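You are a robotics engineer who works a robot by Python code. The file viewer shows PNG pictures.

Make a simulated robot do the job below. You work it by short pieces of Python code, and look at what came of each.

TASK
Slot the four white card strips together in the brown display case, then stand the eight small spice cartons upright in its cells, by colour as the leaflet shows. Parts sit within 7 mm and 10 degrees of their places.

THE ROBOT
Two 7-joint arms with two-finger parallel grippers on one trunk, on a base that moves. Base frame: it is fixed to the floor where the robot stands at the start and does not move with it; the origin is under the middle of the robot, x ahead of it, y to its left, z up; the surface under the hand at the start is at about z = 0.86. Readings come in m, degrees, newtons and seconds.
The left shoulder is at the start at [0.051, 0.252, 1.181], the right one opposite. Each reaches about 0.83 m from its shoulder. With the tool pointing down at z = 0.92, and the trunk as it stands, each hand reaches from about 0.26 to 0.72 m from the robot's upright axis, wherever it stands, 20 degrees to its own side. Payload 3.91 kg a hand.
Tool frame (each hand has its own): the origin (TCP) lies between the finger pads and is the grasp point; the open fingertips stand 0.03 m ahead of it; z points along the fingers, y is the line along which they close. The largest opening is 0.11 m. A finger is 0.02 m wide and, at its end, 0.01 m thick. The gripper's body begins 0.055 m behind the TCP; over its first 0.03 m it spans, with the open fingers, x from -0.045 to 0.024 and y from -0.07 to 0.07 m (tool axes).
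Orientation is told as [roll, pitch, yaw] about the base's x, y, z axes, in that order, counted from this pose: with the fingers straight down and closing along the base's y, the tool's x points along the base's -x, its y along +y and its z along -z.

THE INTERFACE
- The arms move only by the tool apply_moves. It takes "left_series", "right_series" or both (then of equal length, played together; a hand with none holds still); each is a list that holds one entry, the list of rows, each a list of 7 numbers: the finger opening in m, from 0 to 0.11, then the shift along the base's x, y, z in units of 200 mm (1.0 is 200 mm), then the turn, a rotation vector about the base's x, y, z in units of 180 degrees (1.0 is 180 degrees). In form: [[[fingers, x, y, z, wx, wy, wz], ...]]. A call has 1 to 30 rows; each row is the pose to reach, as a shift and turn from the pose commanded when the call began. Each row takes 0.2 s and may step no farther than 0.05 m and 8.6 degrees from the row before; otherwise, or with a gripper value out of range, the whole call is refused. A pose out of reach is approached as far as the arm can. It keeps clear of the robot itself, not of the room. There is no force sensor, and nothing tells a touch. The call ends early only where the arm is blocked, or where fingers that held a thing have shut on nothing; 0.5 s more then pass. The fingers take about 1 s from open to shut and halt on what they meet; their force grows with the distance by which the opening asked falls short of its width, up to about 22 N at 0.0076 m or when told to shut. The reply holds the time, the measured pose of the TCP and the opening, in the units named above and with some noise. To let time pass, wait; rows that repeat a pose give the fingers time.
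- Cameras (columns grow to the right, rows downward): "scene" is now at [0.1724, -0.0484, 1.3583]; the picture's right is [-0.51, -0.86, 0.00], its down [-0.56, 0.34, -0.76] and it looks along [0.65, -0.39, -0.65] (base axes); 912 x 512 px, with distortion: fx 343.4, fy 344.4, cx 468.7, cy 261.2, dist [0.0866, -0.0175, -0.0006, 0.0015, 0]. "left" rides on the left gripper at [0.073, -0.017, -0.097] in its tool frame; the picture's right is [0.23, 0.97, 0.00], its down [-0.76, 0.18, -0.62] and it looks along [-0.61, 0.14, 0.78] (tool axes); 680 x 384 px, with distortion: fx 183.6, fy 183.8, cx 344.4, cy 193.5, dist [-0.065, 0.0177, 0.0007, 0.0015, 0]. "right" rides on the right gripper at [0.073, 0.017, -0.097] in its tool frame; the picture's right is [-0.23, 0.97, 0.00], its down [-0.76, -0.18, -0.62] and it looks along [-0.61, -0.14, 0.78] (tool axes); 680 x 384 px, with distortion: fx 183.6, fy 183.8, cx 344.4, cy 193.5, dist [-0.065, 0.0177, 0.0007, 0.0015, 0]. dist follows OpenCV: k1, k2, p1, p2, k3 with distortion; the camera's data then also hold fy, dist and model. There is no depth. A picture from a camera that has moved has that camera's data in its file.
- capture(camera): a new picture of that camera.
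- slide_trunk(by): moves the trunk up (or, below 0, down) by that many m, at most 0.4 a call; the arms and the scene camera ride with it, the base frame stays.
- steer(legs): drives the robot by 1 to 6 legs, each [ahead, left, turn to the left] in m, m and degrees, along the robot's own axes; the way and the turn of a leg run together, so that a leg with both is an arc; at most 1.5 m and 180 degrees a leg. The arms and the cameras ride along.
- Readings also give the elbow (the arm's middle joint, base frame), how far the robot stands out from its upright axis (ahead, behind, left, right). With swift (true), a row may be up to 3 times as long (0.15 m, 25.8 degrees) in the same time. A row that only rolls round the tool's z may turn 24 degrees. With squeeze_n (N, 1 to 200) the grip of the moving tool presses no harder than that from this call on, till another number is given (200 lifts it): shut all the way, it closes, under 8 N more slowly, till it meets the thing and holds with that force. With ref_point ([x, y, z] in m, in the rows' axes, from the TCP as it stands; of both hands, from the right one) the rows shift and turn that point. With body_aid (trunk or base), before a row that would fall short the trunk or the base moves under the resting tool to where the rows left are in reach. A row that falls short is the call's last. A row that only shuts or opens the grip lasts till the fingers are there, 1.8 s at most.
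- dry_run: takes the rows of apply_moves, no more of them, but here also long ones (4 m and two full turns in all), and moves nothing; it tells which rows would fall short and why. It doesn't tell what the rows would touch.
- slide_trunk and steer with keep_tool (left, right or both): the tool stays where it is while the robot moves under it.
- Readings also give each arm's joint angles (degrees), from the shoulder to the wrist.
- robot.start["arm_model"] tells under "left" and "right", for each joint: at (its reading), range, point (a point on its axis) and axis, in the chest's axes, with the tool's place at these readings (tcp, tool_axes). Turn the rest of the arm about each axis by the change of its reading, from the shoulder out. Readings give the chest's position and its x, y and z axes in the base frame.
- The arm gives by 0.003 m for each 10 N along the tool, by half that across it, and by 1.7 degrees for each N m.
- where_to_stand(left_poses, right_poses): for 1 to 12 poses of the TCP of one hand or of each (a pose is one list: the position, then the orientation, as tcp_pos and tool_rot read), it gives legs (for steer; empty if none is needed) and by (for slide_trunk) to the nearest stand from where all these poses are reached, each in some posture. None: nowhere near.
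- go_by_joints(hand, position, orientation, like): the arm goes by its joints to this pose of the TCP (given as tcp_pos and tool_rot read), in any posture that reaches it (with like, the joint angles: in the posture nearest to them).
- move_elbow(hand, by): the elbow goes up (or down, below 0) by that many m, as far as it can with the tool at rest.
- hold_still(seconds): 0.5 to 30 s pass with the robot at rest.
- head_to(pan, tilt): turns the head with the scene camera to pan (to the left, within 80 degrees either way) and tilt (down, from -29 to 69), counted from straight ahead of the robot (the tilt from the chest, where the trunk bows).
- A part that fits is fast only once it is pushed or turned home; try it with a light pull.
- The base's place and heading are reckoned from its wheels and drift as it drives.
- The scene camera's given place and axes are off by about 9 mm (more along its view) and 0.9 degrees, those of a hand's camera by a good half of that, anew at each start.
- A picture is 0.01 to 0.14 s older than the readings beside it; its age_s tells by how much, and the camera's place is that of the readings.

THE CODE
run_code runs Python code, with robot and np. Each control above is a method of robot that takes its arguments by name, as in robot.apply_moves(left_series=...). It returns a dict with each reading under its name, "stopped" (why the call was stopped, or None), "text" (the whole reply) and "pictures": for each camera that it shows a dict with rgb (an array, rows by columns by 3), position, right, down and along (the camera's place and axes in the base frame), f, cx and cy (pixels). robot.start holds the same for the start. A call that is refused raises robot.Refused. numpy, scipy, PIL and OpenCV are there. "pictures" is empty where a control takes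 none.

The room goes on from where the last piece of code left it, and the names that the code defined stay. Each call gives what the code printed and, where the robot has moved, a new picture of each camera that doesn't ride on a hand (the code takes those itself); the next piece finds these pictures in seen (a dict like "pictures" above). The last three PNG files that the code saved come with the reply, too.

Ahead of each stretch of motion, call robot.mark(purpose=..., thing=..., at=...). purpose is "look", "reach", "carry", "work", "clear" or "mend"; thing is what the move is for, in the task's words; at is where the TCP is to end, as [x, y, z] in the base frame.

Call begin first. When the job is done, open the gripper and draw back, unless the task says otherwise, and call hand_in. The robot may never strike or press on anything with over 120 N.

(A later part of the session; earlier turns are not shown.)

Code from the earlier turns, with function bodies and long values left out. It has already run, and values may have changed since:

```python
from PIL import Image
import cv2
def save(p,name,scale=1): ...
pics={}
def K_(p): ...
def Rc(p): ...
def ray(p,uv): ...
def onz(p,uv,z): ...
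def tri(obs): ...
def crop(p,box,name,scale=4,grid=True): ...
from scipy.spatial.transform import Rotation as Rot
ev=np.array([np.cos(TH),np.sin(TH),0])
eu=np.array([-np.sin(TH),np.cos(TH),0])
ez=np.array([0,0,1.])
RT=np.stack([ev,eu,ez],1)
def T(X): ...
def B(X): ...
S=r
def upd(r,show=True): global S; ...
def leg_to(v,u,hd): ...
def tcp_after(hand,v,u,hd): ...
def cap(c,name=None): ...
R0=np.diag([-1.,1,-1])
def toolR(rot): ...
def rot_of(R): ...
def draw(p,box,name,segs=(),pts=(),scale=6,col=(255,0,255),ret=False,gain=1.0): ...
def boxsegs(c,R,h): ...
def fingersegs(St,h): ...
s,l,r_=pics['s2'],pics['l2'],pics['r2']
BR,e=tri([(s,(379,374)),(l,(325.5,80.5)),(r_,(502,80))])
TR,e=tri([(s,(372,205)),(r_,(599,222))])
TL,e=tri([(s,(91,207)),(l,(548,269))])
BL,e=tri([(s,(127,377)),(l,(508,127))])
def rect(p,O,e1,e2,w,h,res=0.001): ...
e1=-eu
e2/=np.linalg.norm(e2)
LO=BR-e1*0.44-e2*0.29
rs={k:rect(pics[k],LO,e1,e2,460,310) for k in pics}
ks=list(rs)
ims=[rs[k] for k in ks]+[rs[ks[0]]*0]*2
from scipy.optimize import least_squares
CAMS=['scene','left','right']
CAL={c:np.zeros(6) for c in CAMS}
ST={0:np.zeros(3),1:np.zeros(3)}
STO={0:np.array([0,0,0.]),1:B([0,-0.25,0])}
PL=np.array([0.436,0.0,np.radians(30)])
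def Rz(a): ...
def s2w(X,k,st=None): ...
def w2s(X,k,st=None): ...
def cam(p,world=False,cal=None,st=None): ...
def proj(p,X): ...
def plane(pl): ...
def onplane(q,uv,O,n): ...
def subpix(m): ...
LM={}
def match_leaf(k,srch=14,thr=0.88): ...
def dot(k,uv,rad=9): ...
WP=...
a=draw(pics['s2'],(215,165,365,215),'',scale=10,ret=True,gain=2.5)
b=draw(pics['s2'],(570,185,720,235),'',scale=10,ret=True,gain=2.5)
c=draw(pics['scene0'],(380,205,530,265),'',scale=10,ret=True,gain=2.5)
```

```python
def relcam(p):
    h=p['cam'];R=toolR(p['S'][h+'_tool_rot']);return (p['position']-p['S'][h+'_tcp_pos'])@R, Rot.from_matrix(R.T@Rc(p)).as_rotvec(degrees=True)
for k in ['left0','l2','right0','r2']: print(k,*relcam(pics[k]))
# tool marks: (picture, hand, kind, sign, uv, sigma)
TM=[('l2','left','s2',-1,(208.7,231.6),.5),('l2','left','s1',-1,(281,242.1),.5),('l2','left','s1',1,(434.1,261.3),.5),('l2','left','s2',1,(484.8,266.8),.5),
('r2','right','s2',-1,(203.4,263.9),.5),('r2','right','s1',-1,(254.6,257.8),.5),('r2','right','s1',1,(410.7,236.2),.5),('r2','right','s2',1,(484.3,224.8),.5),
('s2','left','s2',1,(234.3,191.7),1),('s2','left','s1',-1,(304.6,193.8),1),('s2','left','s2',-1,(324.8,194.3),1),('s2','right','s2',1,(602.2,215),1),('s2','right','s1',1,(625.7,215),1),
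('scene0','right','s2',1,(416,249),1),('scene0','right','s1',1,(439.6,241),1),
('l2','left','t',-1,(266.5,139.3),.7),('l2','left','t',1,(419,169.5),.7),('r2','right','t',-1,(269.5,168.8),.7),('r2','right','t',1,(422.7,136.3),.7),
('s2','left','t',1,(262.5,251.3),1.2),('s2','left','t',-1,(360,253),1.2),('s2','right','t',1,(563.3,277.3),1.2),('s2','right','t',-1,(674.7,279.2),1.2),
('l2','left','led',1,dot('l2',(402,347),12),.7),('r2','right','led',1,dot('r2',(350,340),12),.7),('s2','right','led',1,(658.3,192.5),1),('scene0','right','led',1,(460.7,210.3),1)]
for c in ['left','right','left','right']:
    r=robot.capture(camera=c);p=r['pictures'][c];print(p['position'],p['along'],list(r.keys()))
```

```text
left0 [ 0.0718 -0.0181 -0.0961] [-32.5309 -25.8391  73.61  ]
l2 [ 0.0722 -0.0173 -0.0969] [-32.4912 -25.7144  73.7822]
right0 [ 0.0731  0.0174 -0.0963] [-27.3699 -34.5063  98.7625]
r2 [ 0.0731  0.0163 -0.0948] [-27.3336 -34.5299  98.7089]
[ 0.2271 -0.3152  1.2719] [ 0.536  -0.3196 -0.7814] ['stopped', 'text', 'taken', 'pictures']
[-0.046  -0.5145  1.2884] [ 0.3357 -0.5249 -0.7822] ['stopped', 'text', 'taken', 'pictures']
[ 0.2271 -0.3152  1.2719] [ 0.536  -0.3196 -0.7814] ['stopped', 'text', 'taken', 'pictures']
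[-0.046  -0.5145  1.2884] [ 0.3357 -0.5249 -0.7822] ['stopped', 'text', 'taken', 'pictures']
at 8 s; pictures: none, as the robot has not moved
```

```python
def mount(h):
    s=1 if h=='left' else -1
    r=np.array([0.229*s,0.9734,0]);r/=np.linalg.norm(r);hz=np.array([-r[1],r[0],0]);a=hz*0.6233+ez*0.782;a/=np.linalg.norm(a)
    return np.array([0.0727,-0.0171*s,-0.0967]),np.stack([r,np.cross(a,r),a],1)
def toolpose(p):
    if isinstance(p,str): p=pics[p]
    cam(p); t,R=mount(p['cam']); Rt=p['Rn']@R.T; return p['position']-Rt@t,Rt
SIB={('s2','left'):'l2',('s2','right'):'r2',('scene0','right'):'right0'}
TP0=np.array([0.02,-0.06,0.025,0.042, 0.009,0.005,0.030, 0.025,0.01,-0.09]);TPs=np.array([.02,.02,.02,.02,.001,.0005,.0007,.02,.02,.02]);TP=TP0.copy()
WX={k:tri([(cam(a,True),uv) for a,uv in v])[0] for k,v in WP.items()}
def markpos(kind,sg,tp,w):
    return np.array({'s1':[tp[0],sg*tp[2],tp[1]],'s2':[tp[0],sg*tp[3],tp[1]],'t':[tp[4],sg*(w/2+tp[5]),tp[6]],'led':tp[7:10]}[kind])
PN={}
def pert(q,d):
    R=cv2.Rodrigues(np.array(d[3:]))[0]@Rc(q);q=dict(q);q.update(position=q['position']+d[:3],right=R[:,0],down=R[:,1],along=R[:,2]);return q
def nrm(p,uv):
    n=cv2.undistortPointsIter(np.array(uv,float).reshape(-1,1,2),K_(p),np.array(p['dist'],float),None,None,(3,100,1e-9)).reshape(-1,2);return np.c_[n,np.ones(len(n))]
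def BA(sp=0.0005,sr=0.08,verbose=True):
    global CAL,ST,PL,TP,WX,PN
    used=sorted({k for k in LM if len(LM[k])}|{'s2'}|{a for v in WP.values() for a,_ in v})
    sts=[k for k in ST if k!=1]; wk=list(WP)
    for k in wk:
        if k not in WX: WX[k]=tri([(cam(a,True),uv) for a,uv in WP[k]])[0]
    x0=np.concatenate([CAL[c] for c in CAMS]+[PL,TP]+[ST[k] for k in sts]+[WX[k] for k in wk]+[PN.get(k,np.zeros(6)) for k in used])
    N0={k:nrm(pics['s2'],LM[k][:,:2]) for k in used if k in LM and len(LM[k])}
    def un(x):
        cal={c:x[6*i:6*i+6] for i,c in enumerate(CAMS)};i=31
        st={1:np.zeros(3)};wx={};pn={}
        for k in sts: st[k]=x[i:i+3];i+=3
        for k in wk: wx[k]=x[i:i+3];i+=3
        for k in used: pn[k]=x[i:i+6];i+=6
        return cal,x[18:21],x[21:31],st,wx,pn
    def f(x,det=False):
        cal,pl,tp,st,wx,pn=un(x);R={}
        Q={k:pert(cam(k,True,cal,st),pn[k]) for k in used}
        O,e1,e2=plane(pl);n=np.cross(e1,e2);q0=Q['s2']
        for k in N0:
            d=N0[k]@Rc(q0).T;X=q0['position']+d*(((O-q0['position'])@n)/(d@n))[:,None]
            R['L'+k]=((proj(Q[k],X)-LM[k][:,2:4])/0.4).ravel()
        for k in wk: R['W'+k]=np.concatenate([(proj(Q[a],wx[k])[0]-uv)/0.25 for a,uv in WP[k]])
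        rr=[]
        for k,h,kind,sg,uv,sig in TM:
            t,Rt=toolpose(SIB.get((k,h),k));q=cam(k,False,cal)
            if pics[k]['cam']=='scene': q=pert(q,pn[k])
            rr.append((proj(q,t+Rt@markpos(kind,sg,tp,pics[k]['S'][h+'_width']))[0]-uv)/sig)
        R['tm']=np.concatenate(rr)
        R['cal']=np.concatenate([cal[c]/(np.r_[[.004,.004,.007],[.009]*3]*(1 if c=='scene' else .6)) for c in CAMS])
        R['tp']=(tp-TP0)/TPs
        R['st']=np.concatenate([st[k]/[.05,.05,.08] for k in sts])
        R['pn']=np.concatenate([pn[k]/np.r_[[sp]*3,[np.radians(sr)]*3] for k in used])
        return R if det else np.concatenate(list(R.values()))
    o=least_squares(f,x0,x_scale=0.001,loss='soft_l1',f_scale=2.0,max_nfev=15)
    CAL,PL,TP,ST,WX,PN=un(o.x.copy())
    if verbose:
        sd=np.sqrt(np.diag(np.linalg.pinv(o.jac.T@o.jac)))
        print('cost',o.cost,{k:round(float(np.sqrt((v**2).mean())),2) for k,v in f(o.x,True).items()})
        for i,c in enumerate(CAMS): print(c,CAL[c][:3]*1000,np.degrees(CAL[c][3:]),'sd',(sd[6*i:6*i+3]*1000).round(1),np.degrees(sd[6*i+3:6*i+6]).round(2))
        print('PL',PL[0],np.degrees(PL[1:]),'TP',TP)
        print({k:(T([*v[:2],0])[:2],round(np.degrees(v[2]),2)) for k,v in ST.items()});print({k:T(v) for k,v in WX.items()})
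import time;t0=time.time()
BA()
for k in pics:
    if k!='s2': print(k,match_leaf(k,6),LM[k][:,6:].mean(0),LM[k][:,6:].std(0))
BA(0.00005,0.005);BA();print(time.time()-t0)
print({k:(v[:3]*1000,np.degrees(v[3:])) for k,v in PN.items()})
```

```text
cost 298.1935897375514 {'Ll2': 0.4, 'Lleft0': 1.07, 'Lr2': 0.59, 'Lright0': 0.53, 'Ls1': 0.72, 'Lscene0': 0.36, 'WG1': 0.93, 'WR1': 5.05, 'tm': 2.56, 'cal': 0.58, 'tp': 0.23, 'st': 0.02, 'pn': 1.42}
scene [2.9174 1.4105 1.3465] [ 0.0664  0.1087 -0.4854] sd [0.8 1.1 1. ] [0.12 0.12 0.09]
left [-0.8985  0.842   0.2057] [-0.0954 -0.0481  0.3196] sd [0.3 0.8 1. ] [0.12 0.11 0.09]
right [-0.7129  3.2401  1.9206] [0.1786 0.221  0.0531] sd [0.3 0.8 1. ] [0.13 0.1  0.09]
PL 0.4340502327142307 [-0.0735 29.9136] TP [ 0.024  -0.064   0.0249  0.0467  0.0093  0.0052  0.0303  0.0242  0.0059
 -0.0875]
{1: (array([0., 0.]), np.float64(0.0)), 0: (array([ 0.0015, -0.0006]), np.float64(-0.09))}
{'G1': array([ 0.4615, -0.2942,  0.9486]), 'R1': array([ 0.5386, -0.2818,  0.9565])}
scene0 150 [-0.7444  3.196 ] [0.4127 0.6574]
left0 31 [-0.4007  2.7125] [0.6254 0.5234]
right0 156 [1.7352 2.4141] [0.4239 0.8515]
s1 76 [-0.7367  0.6743] [0.3417 0.5833]
l2 151 [0.7665 3.6498] [1.4995 1.1368]
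r2 16 [4.7836 1.3104] [0.3798 0.4141]
cost 171.39506741889653 {'Ll2': 0.35, 'Lleft0': 0.66, 'Lr2': 0.41, 'Lright0': 0.44, 'Ls1': 0.68, 'Lscene0': 0.37, 'WG1': 0.53, 'WR1': 4.22, 'tm': 0.68, 'cal': 0.85, 'tp': 0.21, 'st': 0.05, 'pn': 1.48}
scene [3.1289 1.8034 0.8064] [ 0.0802  0.1631 -0.7595] sd [0.3 0.8 0.5] [0.04 0.04 0.03]
left [0.2093 1.0844 0.7726] [-0.1378 -0.2146  0.6237] sd [0.1 0.7 0.8] [0.06 0.04 0.03]
right [-0.5731  3.3592  1.5787] [ 0.2302  0.4602 -0.0028] sd [0.1 0.7 0.8] [0.05 0.03 0.03]
PL 0.43387563953680064 [-0.1655 29.9494] TP [ 0.0237 -0.0639  0.0251  0.0458  0.0093  0.005   0.0303  0.0251  0.0065
 -0.0878]
{1: (array([0., 0.]), np.float64(0.0)), 0: (array([0.0024, 0.0009]), np.float64(-0.33))}
{'G1': array([ 0.461 , -0.2954,  0.9488]), 'R1': array([ 0.5388, -0.2835,  0.956 ])}
cost 81.71310994040994 {'Ll2': 0.26, 'Lleft0': 0.38, 'Lr2': 0.29, 'Lright0': 0.38, 'Ls1': 0.49, 'Lscene0': 0.27, 'WG1': 0.13, 'WR1': 0.2, 'tm': 0.46, 'cal': 0.9, 'tp': 0.16, 'st': 0.07, 'pn': 0.51}
scene [1.8651 1.6466 0.5772] [ 0.1422  0.2844 -0.7514] sd [0.7 1.  0.9] [0.11 0.1  0.07]
left [0.0783 1.543  0.6934] [-0.2329 -0.2511  0.6504] sd [0.2 0.8 1. ] [0.11 0.09 0.07]
right [-0.3994  3.9141  1.5562] [ 0.2926  0.4115 -0.0648] sd [0.2 0.8 1. ] [0.12 0.09 0.07]
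PL 0.43383174258523366 [-0.291  29.8178] TP [ 0.0232 -0.0642  0.0252  0.0459  0.0088  0.0051  0.0301  0.0246  0.0066
 -0.0881]
{1: (array([0., 0.]), np.float64(0.0)), 0: (array([0.0024, 0.0022]), np.float64(-0.49))}
{'G1': array([ 0.4618, -0.2948,  0.9489]), 'R1': array([ 0.5437, -0.2872,  0.9496])}
9.527927875518799
{'l2': (array([ 0.4447,  0.2091, -0.632 ]), array([0.0013, 0.0021, 0.0477])), 'left0': (array([-0.3855,  0.0039,  0.143 ]), array([ 0.0122, -0.0087, -0.086 ])), 'r2': (array([0.2677, 0.0962, 0.3859]), array([ 0.0526, -0.1017, -0.023 ])), 'right0': (array([0.3106, 0.0782, 0.3034]), array([-0.0018,  0.0276,  0.0114])), 's1': (array([-0.1432,  0.0733,  0.2765]), array([ 0.0457, -0.0266, -0.0187])), 's2': (array([ 0.0149,  0.307 , -0.2002]), array([-0.0346, -0.0136,  0.0087])), 'scene0': (array([ 0.1293, -0.2387, -0.1024]), array([-0.0317,  0.0119,  0.0215]))}
at 8 s; pictures: none, as the robot has not moved
```

```python
for it in range(2):
    for k in pics:
        if k!='s2': print(k,match_leaf(k,8),LM[k][:,6:].mean(0),LM[k][:,6:].std(0))
    BA()
BA(0.0002,0.03)
s=cam('s2',True)
print('G1 bottom',T(onz(s,[(471.3,371.6),(497.3,377)],0.86)),'top',T(onz(s,[(472.5,343),(501,348),(505,326),(478,320.7)],0.95)))
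print('tops',T(onz(s,[dot('s2',u) for u in [(489.5,334),(483,298),(424,230),(398,209.5)]]+[(417,184.7),(469.8,193.2)],0.95)))
for z in (0.91,0.915,0.92):
    print(z,T(onz(s,[(443,282.2),(492.5,283),(444.8,261.5),(491,262),(445.7,242.7),(489.7,243.3),(467.7,227),(510,227.2),(445.8,226.7),(489.4,227.2)],z))[:,:2].round(4).tolist())
print('holder',T(onz(s,[(453.5,306.3)],0.86)))
s0=cam('scene0',True)
print('case bottom',T(onz(s0,[(214.5,331.5),(345.3,340.5)],0.86)))
for z in (0.92,0.925,0.93): print(z,T(onz(s0,[(199,307),(336.7,316.7),(358.5,270.3),(240,262.8)],z))[:,:2].round(4).tolist())
print('R4',T(onz(s0,[(367,158.5)],0.95)))
```

```text
scene0 151 [-0.3014  0.2799] [0.1425 0.1948]
left0 29 [-0.9034 -0.1993] [0.2088 0.1817]
right0 155 [0.0908 0.2708] [0.1736 0.2288]
s1 76 [-0.0015  0.0159] [0.1546 0.206 ]
l2 180 [ 0.2077 -0.2296] [0.2132 0.2898]
r2 71 [1.2678 1.3226] [0.3737 0.2351]
cost 85.3397030968181 {'Ll2': 0.25, 'Lleft0': 0.54, 'Lr2': 0.31, 'Lright0': 0.37, 'Ls1': 0.37, 'Lscene0': 0.28, 'WG1': 0.17, 'WR1': 0.21, 'tm': 0.49, 'cal': 0.93, 'tp': 0.16, 'st': 0.07, 'pn': 0.56}
scene [1.3956 1.6225 0.637 ] [ 0.1403  0.3519 -0.76  ] sd [0.7 1.  0.9] [0.11 0.09 0.07]
left [0.1717 1.5764 0.6759] [-0.2226 -0.314   0.672 ] sd [0.2 0.8 1. ] [0.11 0.09 0.07]
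right [-0.3473  4.0182  1.5696] [ 0.3618  0.3826 -0.0312] sd [0.2 0.8 1. ] [0.11 0.09 0.07]
PL 0.4335107736979951 [-0.3176 29.832 ] TP [ 0.0232 -0.0642  0.0252  0.0459  0.0088  0.0051  0.0301  0.0246  0.0066
 -0.0882]
{1: (array([0., 0.]), np.float64(0.0)), 0: (array([0.0026, 0.002 ]), np.float64(-0.49))}
{'G1': array([ 0.4614, -0.2948,  0.9496]), 'R1': array([ 0.5433, -0.2874,  0.9501])}
scene0 154 [-0.5876  0.0849] [0.1872 0.1938]
left0 29 [-1.3043 -0.3744] [0.1519 0.1506]
right0 154 [-0.1769  0.3158] [0.1494 0.2375]
s1 75 [-0.0893 -0.158 ] [0.1436 0.2078]
l2 180 [ 0.0607 -0.4243] [0.1775 0.3005]
r2 71 [1.1167 1.3097] [0.2459 0.2164]
cost 84.81998581059565 {'Ll2': 0.24, 'Lleft0': 0.44, 'Lr2': 0.32, 'Lright0': 0.37, 'Ls1': 0.41, 'Lscene0': 0.27, 'WG1': 0.18, 'WR1': 0.22, 'tm': 0.5, 'cal': 0.93, 'tp': 0.16, 'st': 0.07, 'pn': 0.57}
scene [1.3462 1.579  0.681 ] [ 0.1341  0.3544 -0.7606] sd [0.7 1.  0.9] [0.11 0.09 0.07]
left [0.1567 1.5814 0.7189] [-0.2298 -0.3126  0.6741] sd [0.2 0.8 1. ] [0.11 0.09 0.07]
right [-0.3334  4.0288  1.6105] [ 0.3594  0.3822 -0.0295] sd [0.2 0.8 1. ] [0.11 0.09 0.07]
PL 0.4335978477768512 [-0.3196 29.8282] TP [ 0.0231 -0.0642  0.0252  0.0459  0.0088  0.0051  0.0301  0.0246  0.0066
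 -0.0881]
{1: (array([0., 0.]), np.float64(0.0)), 0: (array([0.0027, 0.0019]), np.float64(-0.48))}
{'G1': array([ 0.4614, -0.2948,  0.9495]), 'R1': array([ 0.5434, -0.2874,  0.9501])}
cost 97.73101733503093 {'Ll2': 0.26, 'Lleft0': 0.52, 'Lr2': 0.33, 'Lright0': 0.38, 'Ls1': 0.41, 'Lscene0': 0.27, 'WG1': 0.13, 'WR1': 0.15, 'tm': 0.67, 'cal': 1.0, 'tp': 0.18, 'st': 0.07, 'pn': 0.64}
scene [1.522  0.9199 0.3427] [ 0.0476  0.3652 -0.7391] sd [0.4 0.8 0.7] [0.06 0.05 0.04]
left [0.211  1.9915 0.4965] [-0.1134 -0.3274  0.7201] sd [0.2 0.7 0.8] [0.07 0.06 0.04]
right [-0.3709  4.4924  1.3768] [0.4712 0.421  0.0577] sd [0.2 0.7 0.8] [0.07 0.05 0.04]
PL 0.43278626450680785 [-0.3901 29.9528] TP [ 0.0231 -0.0646  0.0251  0.0458  0.0088  0.0052  0.03    0.0246  0.0065
 -0.0885]
{1: (array([0., 0.]), np.float64(0.0)), 0: (array([0.0027, 0.0016]), np.float64(-0.47))}
{'G1': array([ 0.4606, -0.2952,  0.95  ]), 'R1': array([ 0.5424, -0.2878,  0.9505])}
G1 bottom [[ 0.4436 -0.2663  0.86  ]
 [ 0.4332 -0.3134  0.86  ]] top [[ 0.4428 -0.2667  0.95  ]
 [ 0.4334 -0.3135  0.95  ]
 [ 0.4779 -0.3241  0.95  ]
 [ 0.4891 -0.2772  0.95  ]]
tops [[ 0.4606 -0.2953  0.95  ]
 [ 0.5428 -0.288   0.95  ]
 [ 0.7548 -0.1569  0.95  ]
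 [ 0.8372 -0.086   0.95  ]
 [ 0.9611 -0.1206  0.95  ]
 [ 0.9193 -0.2668  0.95  ]]
0.91 [[0.6231, -0.2072], [0.6214, -0.3132], [0.689, -0.2082], [0.6882, -0.3138], [0.757, -0.2074], [0.7557, -0.3143], [0.8214, -0.2612], [0.8215, -0.37], [0.822, -0.2049], [0.8211, -0.317]]
0.915 [[0.6182, -0.2077], [0.6165, -0.3127], [0.6835, -0.2086], [0.6826, -0.3132], [0.7508, -0.2078], [0.7495, -0.3137], [0.8146, -0.2611], [0.8147, -0.3688], [0.8152, -0.2053], [0.8143, -0.3164]]
0.92 [[0.6133, -0.2081], [0.6116, -0.3121], [0.678, -0.209], [0.6771, -0.3126], [0.7447, -0.2082], [0.7434, -0.3131], [0.8078, -0.261], [0.808, -0.3677], [0.8084, -0.2058], [0.8075, -0.3157]]
holder [[ 0.5989 -0.2296  0.86  ]]
case bottom [[0.4486 0.5838 0.86  ]
 [0.4759 0.3603 0.86  ]]
0.92 [[0.4512, 0.5824], [0.4775, 0.3622], [0.5878, 0.3783], [0.5589, 0.5964]]
0.925 [[0.4479, 0.5767], [0.4739, 0.359], [0.583, 0.3749], [0.5544, 0.5905]]
0.93 [[0.4446, 0.571], [0.4703, 0.3558], [0.5781, 0.3715], [0.5499, 0.5846]]
R4 [[0.9775 0.5331 0.95  ]]
at 8 s; pictures: none, as the robot has not moved
```

```python
def RotT(yaw=0,lv=0,lu=0):
    # tool pointing down, yaw counted from the table's inward direction; lv: wrist leans back toward the robot; lu: wrist leans to the left
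    return RT@Rot.from_rotvec(np.radians([-lu,-lv,0])).as_matrix()@Rz(np.radians(yaw))@R0
def pose(vuz,R): return [*map(float,B(vuz)),*map(float,rot_of(R))]
def after_legs(legs):
    x,y,h=S['robot x, y, heading'];p=np.array([x,y,0.])
    for a,l,t in legs:
        th=np.radians(t);V=np.eye(2) if abs(th)<1e-6 else np.array([[np.sin(th),-(1-np.cos(th))],[1-np.cos(th),np.sin(th)]])/th
        p+=Rz(np.radians(h))@np.r_[V@[a,l],0];h+=t
    return T(p)[:2],h+43.4
for kw in [dict(left_poses=[pose([0.812,-0.18,0.925],RotT(-90,0,15))],right_poses=[pose([0.615,-0.26,0.925],RotT(90))]),
           dict(right_poses=[pose([0.961,-0.12,0.955],RotT(0))]),dict(left_poses=[pose([0.978,0.533,0.955],RotT(0))]),dict(right_poses=[pose([1.1,0.1,0.955],RotT(0))])]:
    r=robot.where_to_stand(**kw);print(r['text']); 
    if r.get('legs'): print(after_legs(r['legs']))
def rowto(h,P,R,w):
    p0=np.array(S[h+'_tcp_pos']);Rr=toolR(S[h+'_tool_rot'])
    return [w,*((np.array(P)-p0)/0.2),*(Rot.from_matrix(R@Rr.T).as_rotvec()/np.pi)]
r=robot.dry_run(right_series=[[rowto('right',B([0.615,-0.26,1.0]),RotT(90),0.03),rowto('right',B([0.615,-0.26,0.925]),RotT(90),0.03)]]);print(r)
draw(pics['r2'],(200,0,500,90),'a.png',scale=4,gain=2)
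```

```text
legs: [[0.225, 0.225, 0.0], [0.0, 0.0, -30.0]]
by: -0.1
(array([ 0.2243, -0.0287]), -30.6)
legs: [[0.225, 0.225, 0.0], [0.0, 0.0, 60.0]]
by: 0.0
(array([ 0.2243, -0.0287]), 59.4)
legs: [[0.3, 0.525, 0.0], [0.0, 0.0, -30.0]]
by: 0.0
(array([0.3024, 0.2705]), -30.6)
legs: None
by: None
{'stopped': None, 'text': 'right hand would fall short: row 1, 2 (row 1: the arm is stretched; short by 0.022 m and 5.0 degrees; the last pose is in reach with the trunk moved by -0.05 m; with body_aid the robot looks for a place from which the rows are in reach)', 'right hand would fall short': 'row 1, 2 (row 1: the arm is stretched; short by 0.022 m and 5.0 degrees; the last pose is in reach with the trunk moved by -0.05 m; with body_aid the robot looks for a place from which the rows are in reach)', 'pictures': {}}
at 8 s; pictures: scene, a.png
```

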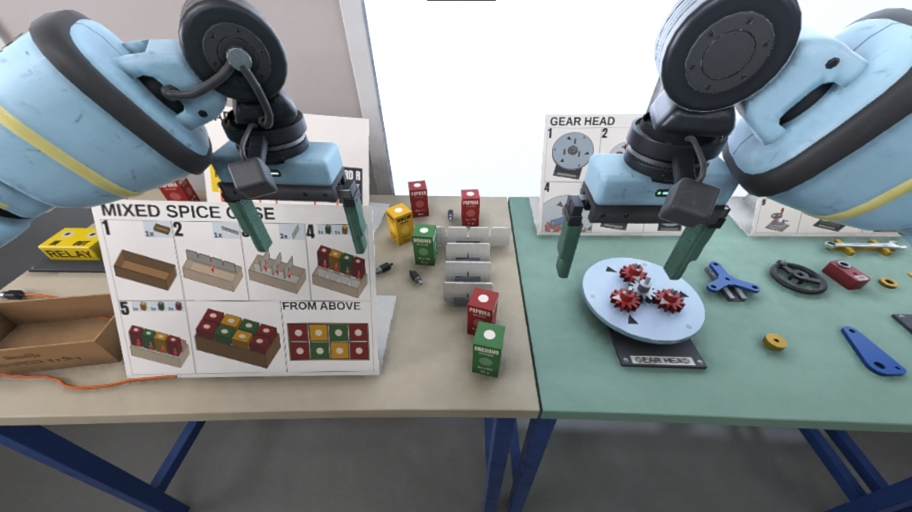

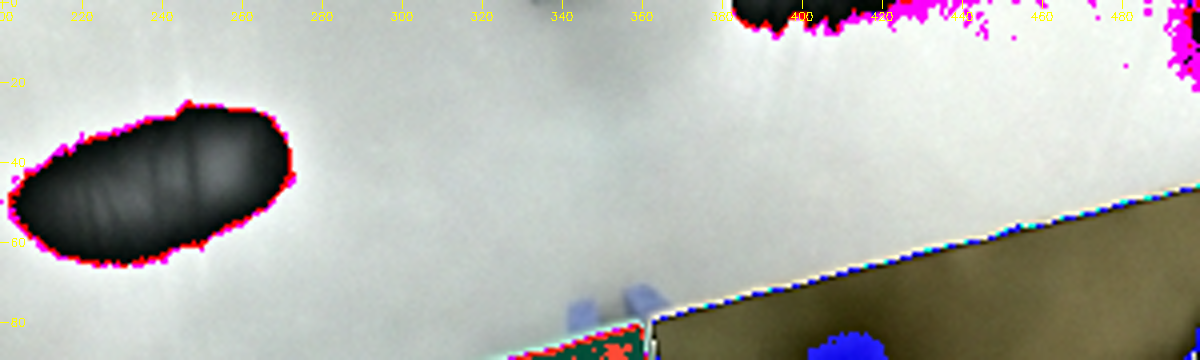

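```python
AM=robot.start['arm_model']
def fk(h,q,chest=None):
    m=AM[h];R=np.eye(3);t=np.zeros(3);P=[];A=[]
    for i in range(7):
        p=np.array(m['point'][i]);a=np.array(m['axis'][i]);a=a/np.linalg.norm(a)
        P.append(R@p+t);A.append(R@a)
        Ri=cv2.Rodrigues(a*np.radians(q[i]-m['at'][i]))[0]
        t=t+R@(p-Ri@p);R=R@Ri
    tcp=R@m['tcp']+t;Rt=R@np.array(m['tool_axes']).T
    cp,cR=chest if chest is not None else (np.array(S['chest position']),np.array(S['chest axes']).T)
    return cR@tcp+cp,cR@Rt,np.array(P)@cR.T+cp,np.array(A)@cR.T
for h in ['left','right']:
    t,R,P,A=fk(h,S[h+'_joint angles']);print(T(t),rot_of(R),T(toolpose(h[0]+'2')[0]),rot_of(toolpose(h[0]+'2')[1]));print(T(P))
def spheres(h,q,chest=None):
    t,R,P,A=fk(h,q,chest);sh,el,wr=P[1],P[3],P[5];o=[]
    for f_,r_ in [(.3,.06),(.55,.055),(.8,.055),(1,.06)]: o.append((sh+(el-sh)*f_,r_))
    for f_,r_ in [(.2,.045),(.4,.045),(.55,.055),(.72,.068),(.85,.06),(1,.06)]: o.append((el+(wr-el)*f_,r_))
    return o
a=pics['s2']['rgb'].copy();a=cv2.resize(a,None,fx=2,fy=2);b=cv2.resize(pics['s1']['rgb'],None,fx=2,fy=2)
for im,k in [(a,'s2'),(b,'s1')]:
    q=cam(k);St=pics[k]['S']
    for h in ['left','right']:
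        for c,r_ in spheres(h,St[h+'_joint angles'],(np.array(St['chest position']),np.array(St['chest axes']).T)):
            d=c-q['position'];D=np.linalg.norm(d);d/=D
            if d@q['along']<0.5: continue
            x=np.cross(d,ez);x/=np.linalg.norm(x);y=np.cross(d,x);th=np.linspace(0,2*np.pi,40);al=np.arcsin(r_/D)
            X=q['position']+d*np.cos(al)+np.sin(al)*(np.outer(np.cos(th),x)+np.outer(np.sin(th),y))
            cv2.polylines(im,[(proj(q,X)*2).astype(np.int32)],True,(255,0,255),1)
save(a,'a.png');save(b,'b.png')
O,e1,e2=plane(PL);print('leaflet corners',T(onplane(cam('s2',True),[(91,207),(372,205),(379,374),(127,377)],O,np.cross(e1,e2))))
print('wedge',T(onz(cam('s2',True),[(396,295),(389,203)],0.86)),'edge',T(onz(cam('s2',True),[(100,415),(535,409),(506,196.5)],0.86)))
print('gear leaflet',T(onz(cam('s2',True),[(537,236)],0.86)))
print('wiring',T(tri([(cam('s2',True),(368.5,119)),(cam('s1',True),(286,262))])[0]))
```

```text
[ 0.455  -0.0556  1.1752] [  0.0752   0.0251 -44.0989] [ 0.4545 -0.0567  1.1753] [  0.1329  -0.0241 -44.1973]
[[ 0.0075 -0.0658  1.257 ]
 [ 0.0083  0.0042  1.257 ]
 [ 0.0883  0.0636  1.2521]
 [ 0.2922  0.1803  1.2515]
 [ 0.3622  0.1146  1.288 ]
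 [ 0.455  -0.0558  1.3653]
 [ 0.4551 -0.0558  1.3103]]
[ 0.3939 -0.4223  1.1939] [ -0.107   -0.0477 -44.1729] [ 0.3925 -0.4235  1.1917] [ -0.1479   0.0554 -43.9623]
[[ 0.0035 -0.4298  1.257 ]
 [ 0.0027 -0.4998  1.257 ]
 [ 0.0823 -0.5598  1.2513]
 [ 0.2849 -0.6786  1.2513]
 [ 0.339  -0.6033  1.2955]
 [ 0.3938 -0.422   1.3838]
 [ 0.3938 -0.4221  1.3289]]
leaflet corners [[ 0.5821  0.3181  1.1142]
 [ 0.5858 -0.1019  1.1257]
 [ 0.4362 -0.1002  0.866 ]
 [ 0.4399  0.3192  0.8675]]
wedge [[ 0.6316 -0.0997  0.86  ]
 [ 1.0078 -0.023   0.86  ]] edge [[ 0.3801  0.3206  0.86  ]
 [ 0.3762 -0.3726  0.86  ]
 [ 1.0512 -0.3839  0.86  ]]
gear leaflet [[ 0.8498 -0.451   0.86  ]]
wiring [ 0.8011 -0.0302  1.1168]
at 8 s; pictures: a.png, b.png
```

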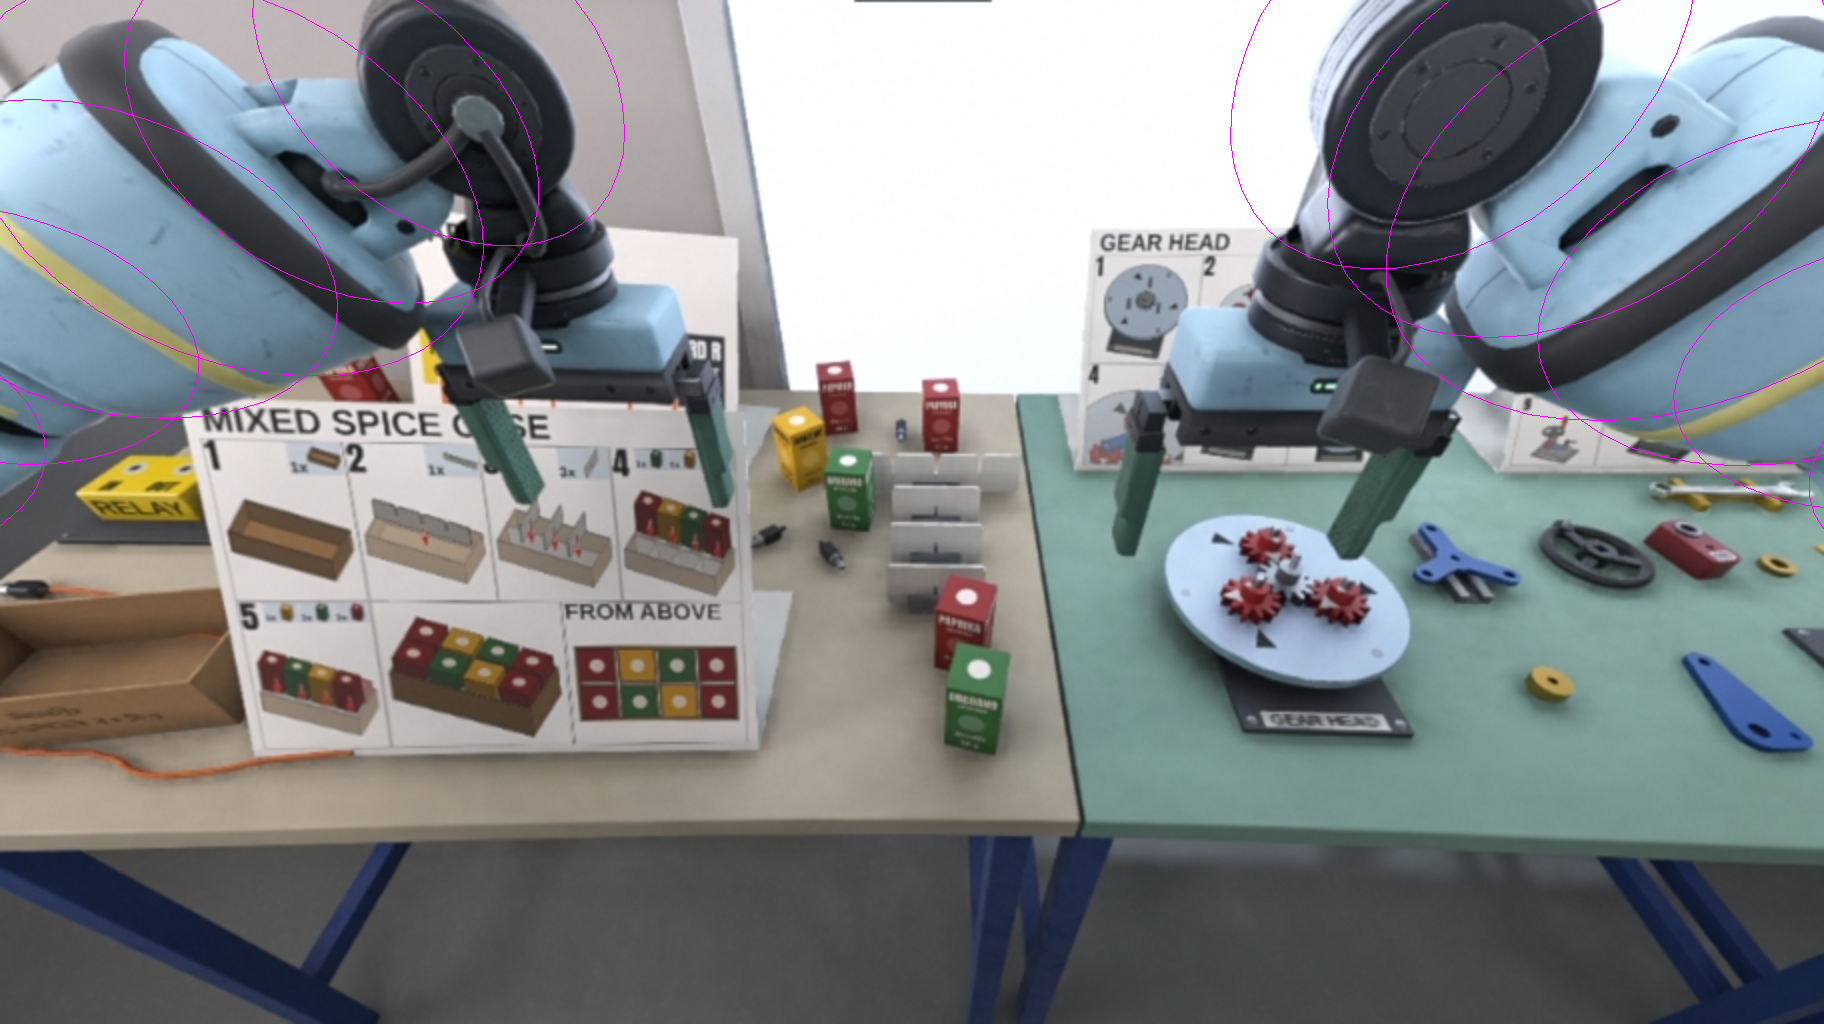

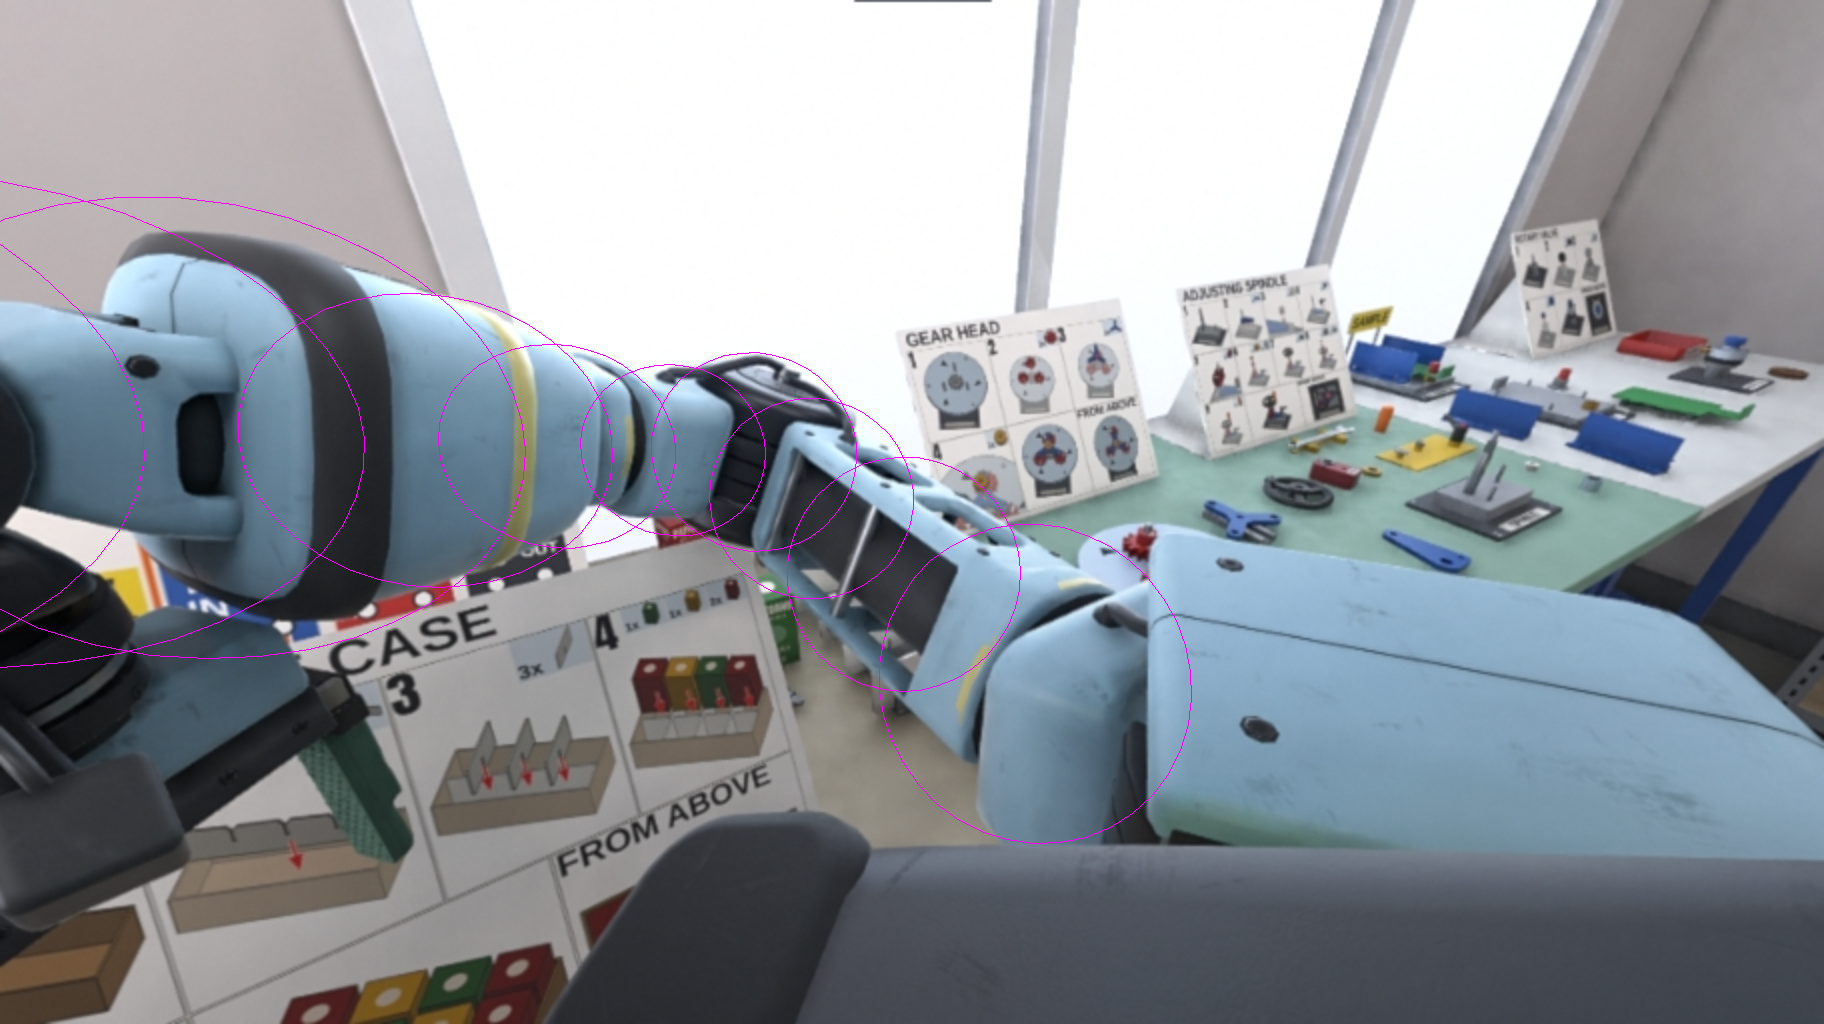

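```python
def fkS(h,St): 
    t,R,_,_=fk(h,St[h+'_joint angles'],(np.array(St['chest position']),np.array(St['chest axes']).T));U,_,Vt=np.linalg.svd(R);return t,U@Vt
def setsrc(p,src):
    if p['cam']=='scene': return
    cam(p)
    if 'pos_g' not in p: p['pos_g']=p['position'].copy();p['Rn_g']=p['Rn'].copy()
    h=p['cam'];m,Rm=mount(h)
    if src=='given': p['position']=p['pos_g'];p['Rn']=p['Rn_g'];return
    t,R=fkS(h,p['S']) if src=='fk' else (np.array(p['S'][h+'_tcp_pos']),toolR(p['S'][h+'_tool_rot']))
    p['position']=t+R@m;p['Rn']=R@Rm
for src in ['given','tcp','fk']:
    print('==',src)
    for p in pics.values(): setsrc(p,src)
    BA(0.0001,0.02)
q=cam('s2',True);print('wiring top right',T(onplane(q,[(368.5,119)],B([0,-0.022,0]),eu)))
```

```text
== given
cost 105.68944983148604 {'Ll2': 0.28, 'Lleft0': 0.57, 'Lr2': 0.35, 'Lright0': 0.39, 'Ls1': 0.42, 'Lscene0': 0.28, 'WG1': 0.18, 'WR1': 0.09, 'tm': 0.74, 'cal': 1.02, 'tp': 0.21, 'st': 0.07, 'pn': 0.62}
scene [1.6707 0.7245 0.1649] [ 0.0368  0.3559 -0.7333] sd [0.3 0.8 0.6] [0.05 0.04 0.03]
left [0.2372 2.2121 0.3007] [-0.0614 -0.3337  0.724 ] sd [0.1 0.7 0.8] [0.07 0.04 0.03]
right [-0.3985  4.7195  1.125 ] [0.4815 0.4293 0.0687] sd [0.1 0.7 0.8] [0.06 0.04 0.03]
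PL 0.432475768973195 [-0.3897 29.9818] TP [ 0.0231 -0.0649  0.0251  0.0457  0.0087  0.0052  0.03    0.0247  0.0065
 -0.0888]
{1: (array([0., 0.]), np.float64(0.0)), 0: (array([0.0028, 0.0015]), np.float64(-0.47))}
{'G1': array([ 0.4603, -0.2954,  0.9505]), 'R1': array([ 0.542 , -0.2879,  0.9511])}
== tcp
cost 92.32378520144857 {'Ll2': 0.26, 'Lleft0': 0.45, 'Lr2': 0.33, 'Lright0': 0.4, 'Ls1': 0.41, 'Lscene0': 0.29, 'WG1': 0.23, 'WR1': 0.17, 'tm': 0.55, 'cal': 0.99, 'tp': 0.18, 'st': 0.07, 'pn': 0.53}
scene [1.6588 0.8224 0.7799] [ 0.0735  0.3263 -0.8643] sd [0.3 0.8 0.6] [0.05 0.04 0.03]
left [0.1899 1.6587 1.2248] [-0.1424 -0.3503  0.6451] sd [0.1 0.7 0.8] [0.06 0.04 0.03]
right [-0.3553  4.1148  2.0391] [ 0.5172  0.396  -0.174 ] sd [0.1 0.7 0.8] [0.06 0.03 0.03]
PL 0.43328792563030627 [-0.375  29.8979] TP [ 0.023  -0.0638  0.0251  0.0458  0.0089  0.005   0.0303  0.0245  0.0066
 -0.0878]
{1: (array([0., 0.]), np.float64(0.0)), 0: (array([0.002 , 0.0018]), np.float64(-0.46))}
{'G1': array([ 0.4613, -0.2952,  0.95  ]), 'R1': array([ 0.5431, -0.2877,  0.9506])}
== fk
cost 100.22452566492449 {'Ll2': 0.27, 'Lleft0': 0.46, 'Lr2': 0.37, 'Lright0': 0.39, 'Ls1': 0.41, 'Lscene0': 0.3, 'WG1': 0.19, 'WR1': 0.12, 'tm': 0.59, 'cal': 1.01, 'tp': 0.24, 'st': 0.06, 'pn': 0.69}
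scene [1.141  0.212  0.4744] [ 0.0349  0.3081 -0.8774] sd [0.3 0.8 0.6] [0.05 0.04 0.03]
left [0.2812 1.5221 0.1904] [-0.1461 -0.3156  0.6457] sd [0.1 0.7 0.8] [0.06 0.04 0.03]
right [-0.5587  4.0746  0.853 ] [ 0.5812  0.4075 -0.2732] sd [0.1 0.7 0.8] [0.06 0.04 0.03]
PL 0.4328872687184363 [-0.2985 29.9344] TP [ 0.0236 -0.0645  0.0252  0.0459  0.0094  0.0052  0.0302  0.0251  0.0066
 -0.0885]
{1: (array([0., 0.]), np.float64(0.0)), 0: (array([0.002 , 0.0018]), np.float64(-0.45))}
{'G1': array([ 0.4612, -0.2946,  0.9505]), 'R1': array([ 0.5429, -0.2869,  0.9511])}
wiring top right [[ 0.949  -0.022   1.1272]]
at 8 s; pictures: none, as the robot has not moved
```

```python
for p in pics.values(): setsrc(p,'tcp')
BA(0.0003,0.05,False)
STAND=1
def cap(c,name=None):
    p=robot.capture(camera=c)['pictures'][c]
    p['S']={k:v for k,v in S.items() if k not in('pictures','text')};p['cam']=c;p['stand']=STAND
    setsrc(p,'tcp')
    if name: pics[name]=p
    return p
W={'left':0.11,'right':0.11}
def cur(h): return np.array(S[h+'_tcp_pos']),toolR(S[h+'_tool_rot'])
from scipy.ndimage import gaussian_filter1d
def dense(h,wps,blend=0.6,step=0.042,ang=7.6):
    # wps: (pos in base frame, R or None, width or None[, speed factor])
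    p,R=cur(h);w=W[h];P=[p];Q=[Rot.from_matrix(R).as_quat()];Ws=[w];N=20
    for wp in wps:
        p1=np.array(wp[0],float);R1=R if wp[1] is None else wp[1];w1=w if len(wp)<3 or wp[2] is None else wp[2];sf=wp[3] if len(wp)>3 else 1
        rv=Rot.from_matrix(R1@R.T).as_rotvec()
        n=max(1,int(np.ceil(N*max(np.linalg.norm(p1-p)/step,np.degrees(np.linalg.norm(rv))/ang)/sf)))
        for i in range(1,n+1):
            f=i/n;P.append(p+(p1-p)*f);q=(Rot.from_rotvec(rv*f)*Rot.from_matrix(R)).as_quat();Q.append(q if q@Q[-1]>0 else -q);Ws.append(w+(w1-w)*f)
        p,R,w=p1,R1,w1
    D=np.c_[P,Q,Ws];k=int(2*blend*N);D=np.r_[[D[0]]*k,D,[D[-1]]*k]
    return gaussian_filter1d(D,blend*N,axis=0,mode='nearest',truncate=2.0),int(np.ceil((len(D)-1)/N))
def rows_of(h,D,n):
    p,R=cur(h);out=[]
    for i in range(1,n+1):
        t=i/n*(len(D)-1);j=min(int(t),len(D)-2);d=D[j]+(D[j+1]-D[j])*(t-j)
        out.append([float(np.clip(d[7],0,0.11)),*map(float,(d[:3]-p)/0.2),*map(float,(Rot.from_quat(d[3:7])*Rot.from_matrix(R).inv()).as_rotvec()/np.pi)])
    return out
def move(left=None,right=None,dry=False,blend=0.5,show=True,**kw):
    Ds={h:dense(h,w,blend) for h,w in [('left',left),('right',right)] if w is not None}
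    n=max(v[1] for v in Ds.values())
    assert n<=30,n
    a={h+'_series':[rows_of(h,Ds[h][0],n)] for h in Ds}
    if dry:
        t=robot.dry_run(**a)['text'];print(n,'rows:',t);return 'short' not in t
    r=robot.apply_moves(**a,**kw)
    for h in Ds: W[h]=a[h+'_series'][0][-1][0]
    upd(r,show)
    ex=[k for k in r if k not in robot.start]
    if ex: print({k:r[k] for k in ex})
    for h,w in [('left',left),('right',right)]:
        if w is not None and np.linalg.norm(cur(h)[0]-w[-1][0])>0.0025: print('!! off',h,T(cur(h)[0]-w[-1][0]))
    return r
def mark(pu,th,at): robot.mark(purpose=pu,thing=th,at=[float(x) for x in at])
print('gear head top',T(tri([(cam('s2',True),(633,264)),(cam('r2',True),(300,214)),(cam('l2',True),(58,143))])[0]))
g=B([0.395,-0.31,1.125])
if move(right=[(g,RotT(89.4),0.028)],dry=True):
    mark('reach','white card strips',g)
    move(right=[(g,RotT(89.4),0.028)])
    save(cap('right','r3'),'a.png',2)
```

```text
gear head top [ 0.6379 -0.6023  0.9409]
14 rows: every row is in reach
t 11.3 stopped None
left T [ 0.4541 -0.0563  1.175 ] rot [0.1, -0.1, -44.1] w 0.1103 q [94.5, 37.2, -66.4, 98.4, -89.7, 111.8, -119.4] elbT [0.2923 0.1785 1.2534]
right T [ 0.3959 -0.3116  1.1251] rot [-0.3, -0.2, 46.0] w 0.0288 q [99.2, 23.0, -81.4, 104.7, 93.1, -98.3, -8.1] elbT [ 0.3179 -0.611   1.2672]
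robot T [-0.0031 -0.2513] -44.0 trunk [-0.51, 0.005] out [0.505, 0.28, 0.508, 0.416] head [0.0, 42.1]
{"right joints allow a turn about the tool's z of": [180.0, -160.0]}
at 11 s; pictures: scene, a.png
```

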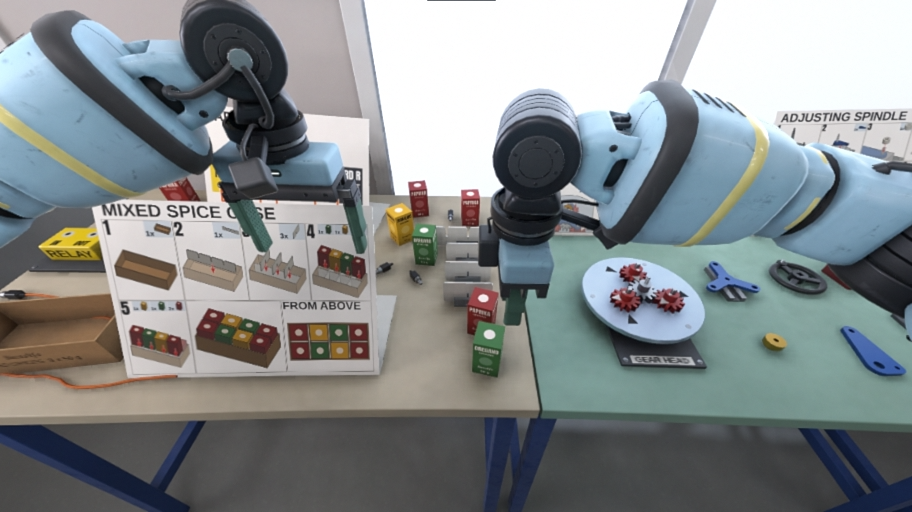

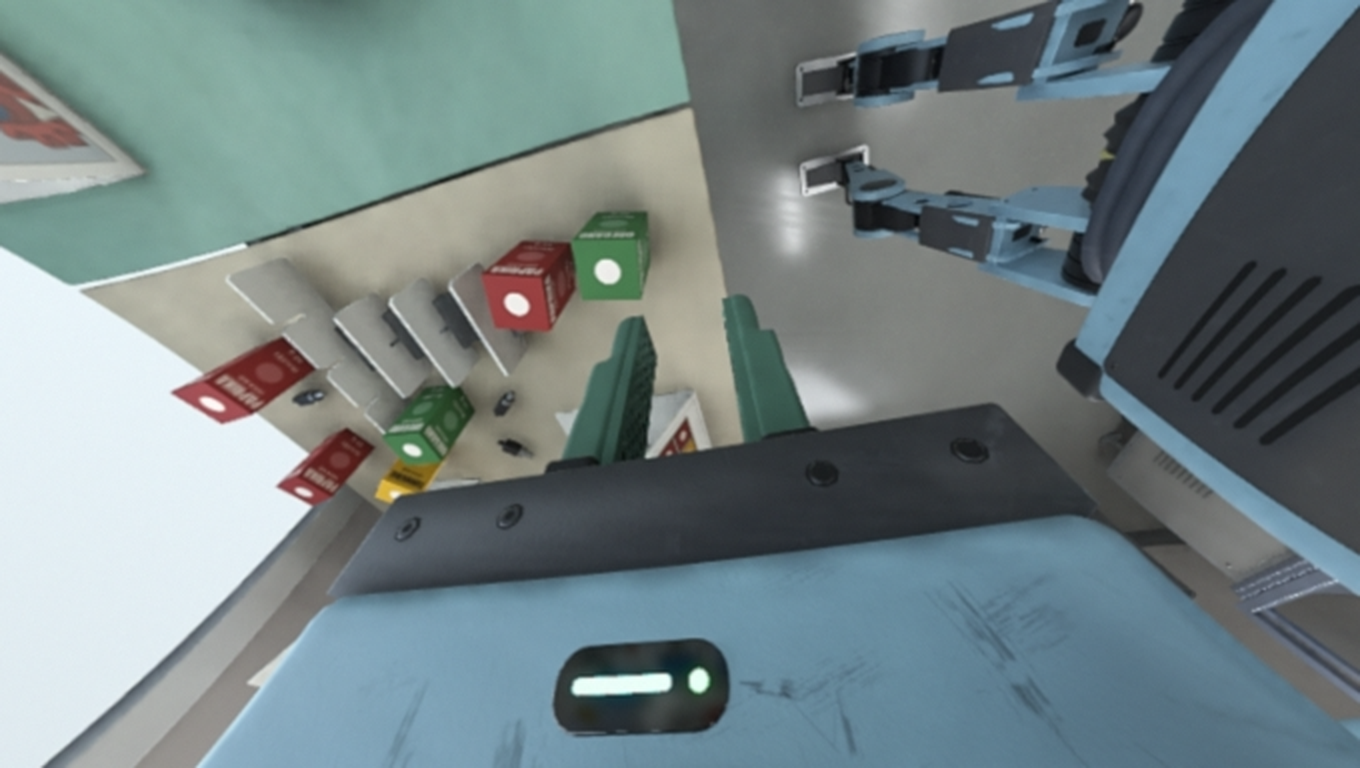

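```python
q=cam('r3',True);print(T(q['position']))
for nm,uv in [('toe',(398,42)),('toeL',(400,88)),('kneeR',(428,38)),('kneeL',(427,108)),('thigh',(461,113)),('thigh top',(497,118)),('hip',(532,135)),('belly',(544,120)),('belly2',(556,80)),('chest',(552,182)),('chest2',(600,90))]:
    d=T(ray(q,[uv])[0]);print(nm,'v at z .0/.45/.75/.86/1.0:',[np.round(T(onz(q,[uv],z)[0])[:2],3).tolist() for z in (0,.45,.75,.86,1.0)])
cap('scene','s3');match_leaf('s3',8)
WP['G1']+=[('r3',dot('r3',(304,135.5),11)),('s3',dot('s3',(489,334)))]
WP['R1']+=[('r3',dot('r3',(258,152),10)),('s3',dot('s3',(483,298)))]
WP['G2']=[('r3',dot('r3',(206,225.5),7)),('s2',dot('s2',(424,230),7))]
WP['R3']=[('r3',np.array([105.8,202.0])),('s2',np.array([469.4,192.8]))]
print(WP)
BA(0.0003,0.05)
draw(pics['r3'],(80,115,290,260),'a.png',scale=8)
```

```text
[ 0.379  -0.3803  1.2225]
toe v at z .0/.45/.75/.86/1.0: [[0.094, -0.365], [0.199, -0.371], [0.269, -0.374], [0.295, -0.376], [0.327, -0.378]]
toeL v at z .0/.45/.75/.86/1.0: [[0.098, -0.141], [0.202, -0.229], [0.27, -0.288], [0.296, -0.309], [0.328, -0.337]]
kneeR v at z .0/.45/.75/.86/1.0: [[-0.061, -0.348], [0.101, -0.36], [0.209, -0.368], [0.249, -0.371], [0.299, -0.374]]
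kneeL v at z .0/.45/.75/.86/1.0: [[-0.062, 0.011], [0.1, -0.133], [0.208, -0.229], [0.248, -0.264], [0.299, -0.309]]
thigh v at z .0/.45/.75/.86/1.0: [[-0.281, 0.089], [-0.038, -0.084], [0.124, -0.199], [0.183, -0.241], [0.259, -0.295]]
thigh top v at z .0/.45/.75/.86/1.0: [[-0.525, 0.173], [-0.192, -0.031], [0.03, -0.166], [0.111, -0.216], [0.215, -0.28]]
hip v at z .0/.45/.75/.86/1.0: [[-0.805, 0.353], [-0.369, 0.083], [-0.079, -0.097], [0.028, -0.163], [0.164, -0.247]]
belly v at z .0/.45/.75/.86/1.0: [[-0.845, 0.256], [-0.394, 0.022], [-0.094, -0.134], [0.016, -0.192], [0.156, -0.264]]
belly2 v at z .0/.45/.75/.86/1.0: [[-0.811, 0.015], [-0.373, -0.131], [-0.081, -0.228], [0.026, -0.263], [0.162, -0.308]]
chest v at z .0/.45/.75/.86/1.0: [[-1.14, 0.844], [-0.581, 0.394], [-0.208, 0.093], [-0.071, -0.017], [0.103, -0.157]]
chest2 v at z .0/.45/.75/.86/1.0: [[-1.087, 0.137], [-0.547, -0.053], [-0.188, -0.18], [-0.056, -0.227], [0.112, -0.286]]
{'G1': [('s2', array([489.0671, 334.1694])), ('l2', array([193.2286,  79.6229])), ('r2', array([419.4645, 125.2106])), ('r3', array([303.3506, 135.3321])), ('s3', array([489.062 , 333.9668]))], 'R1': [('s2', array([482.8998, 297.9366])), ('l2', array([209.7331, 131.2233])), ('r3', array([257.9093, 151.6672])), ('s3', array([482.9022, 297.7913]))], 'G2': [('r3', array([205.6314, 224.6427])), ('s2', array([423.555 , 229.8103]))], 'R3': [('r3', array([105.8, 202. ])), ('s2', array([469.4, 192.8]))]}
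cost 92.4786693886033 {'Ll2': 0.25, 'Lleft0': 0.44, 'Lr2': 0.33, 'Lright0': 0.38, 'Ls1': 0.4, 'Ls3': 0.14, 'Lscene0': 0.27, 'WG1': 0.54, 'WR1': 0.43, 'WG2': 0.16, 'WR3': 0.69, 'tm': 0.39, 'cal': 1.01, 'tp': 0.28, 'st': 0.07, 'pn': 0.53}
scene [1.4418 0.38   1.2368] [ 0.097   0.2729 -0.8885] sd [0.5 0.9 0.7] [0.07 0.06 0.05]
left [-0.069   2.1715  1.6592] [-0.17   -0.2903  0.6145] sd [0.2 0.7 0.8] [0.08 0.07 0.05]
right [-0.2659  4.6292  2.4867] [ 0.4805  0.445  -0.1948] sd [0.2 0.7 0.8] [0.08 0.06 0.05]
PL 0.43462189236601373 [-0.2662 29.8608] TP [ 0.0223 -0.0638  0.0251  0.0458  0.0082  0.005   0.0301  0.0237  0.0066
 -0.0877]
{1: (array([0., 0.]), np.float64(0.0)), 0: (array([0.0022, 0.0018]), np.float64(-0.45))}
{'G1': array([ 0.463 , -0.2947,  0.9495]), 'R1': array([ 0.5453, -0.2872,  0.9498]), 'G2': array([ 0.759 , -0.155 ,  0.9487]), 'R3': array([ 0.929 , -0.2636,  0.9466])}
at 11 s; pictures: a.png
```

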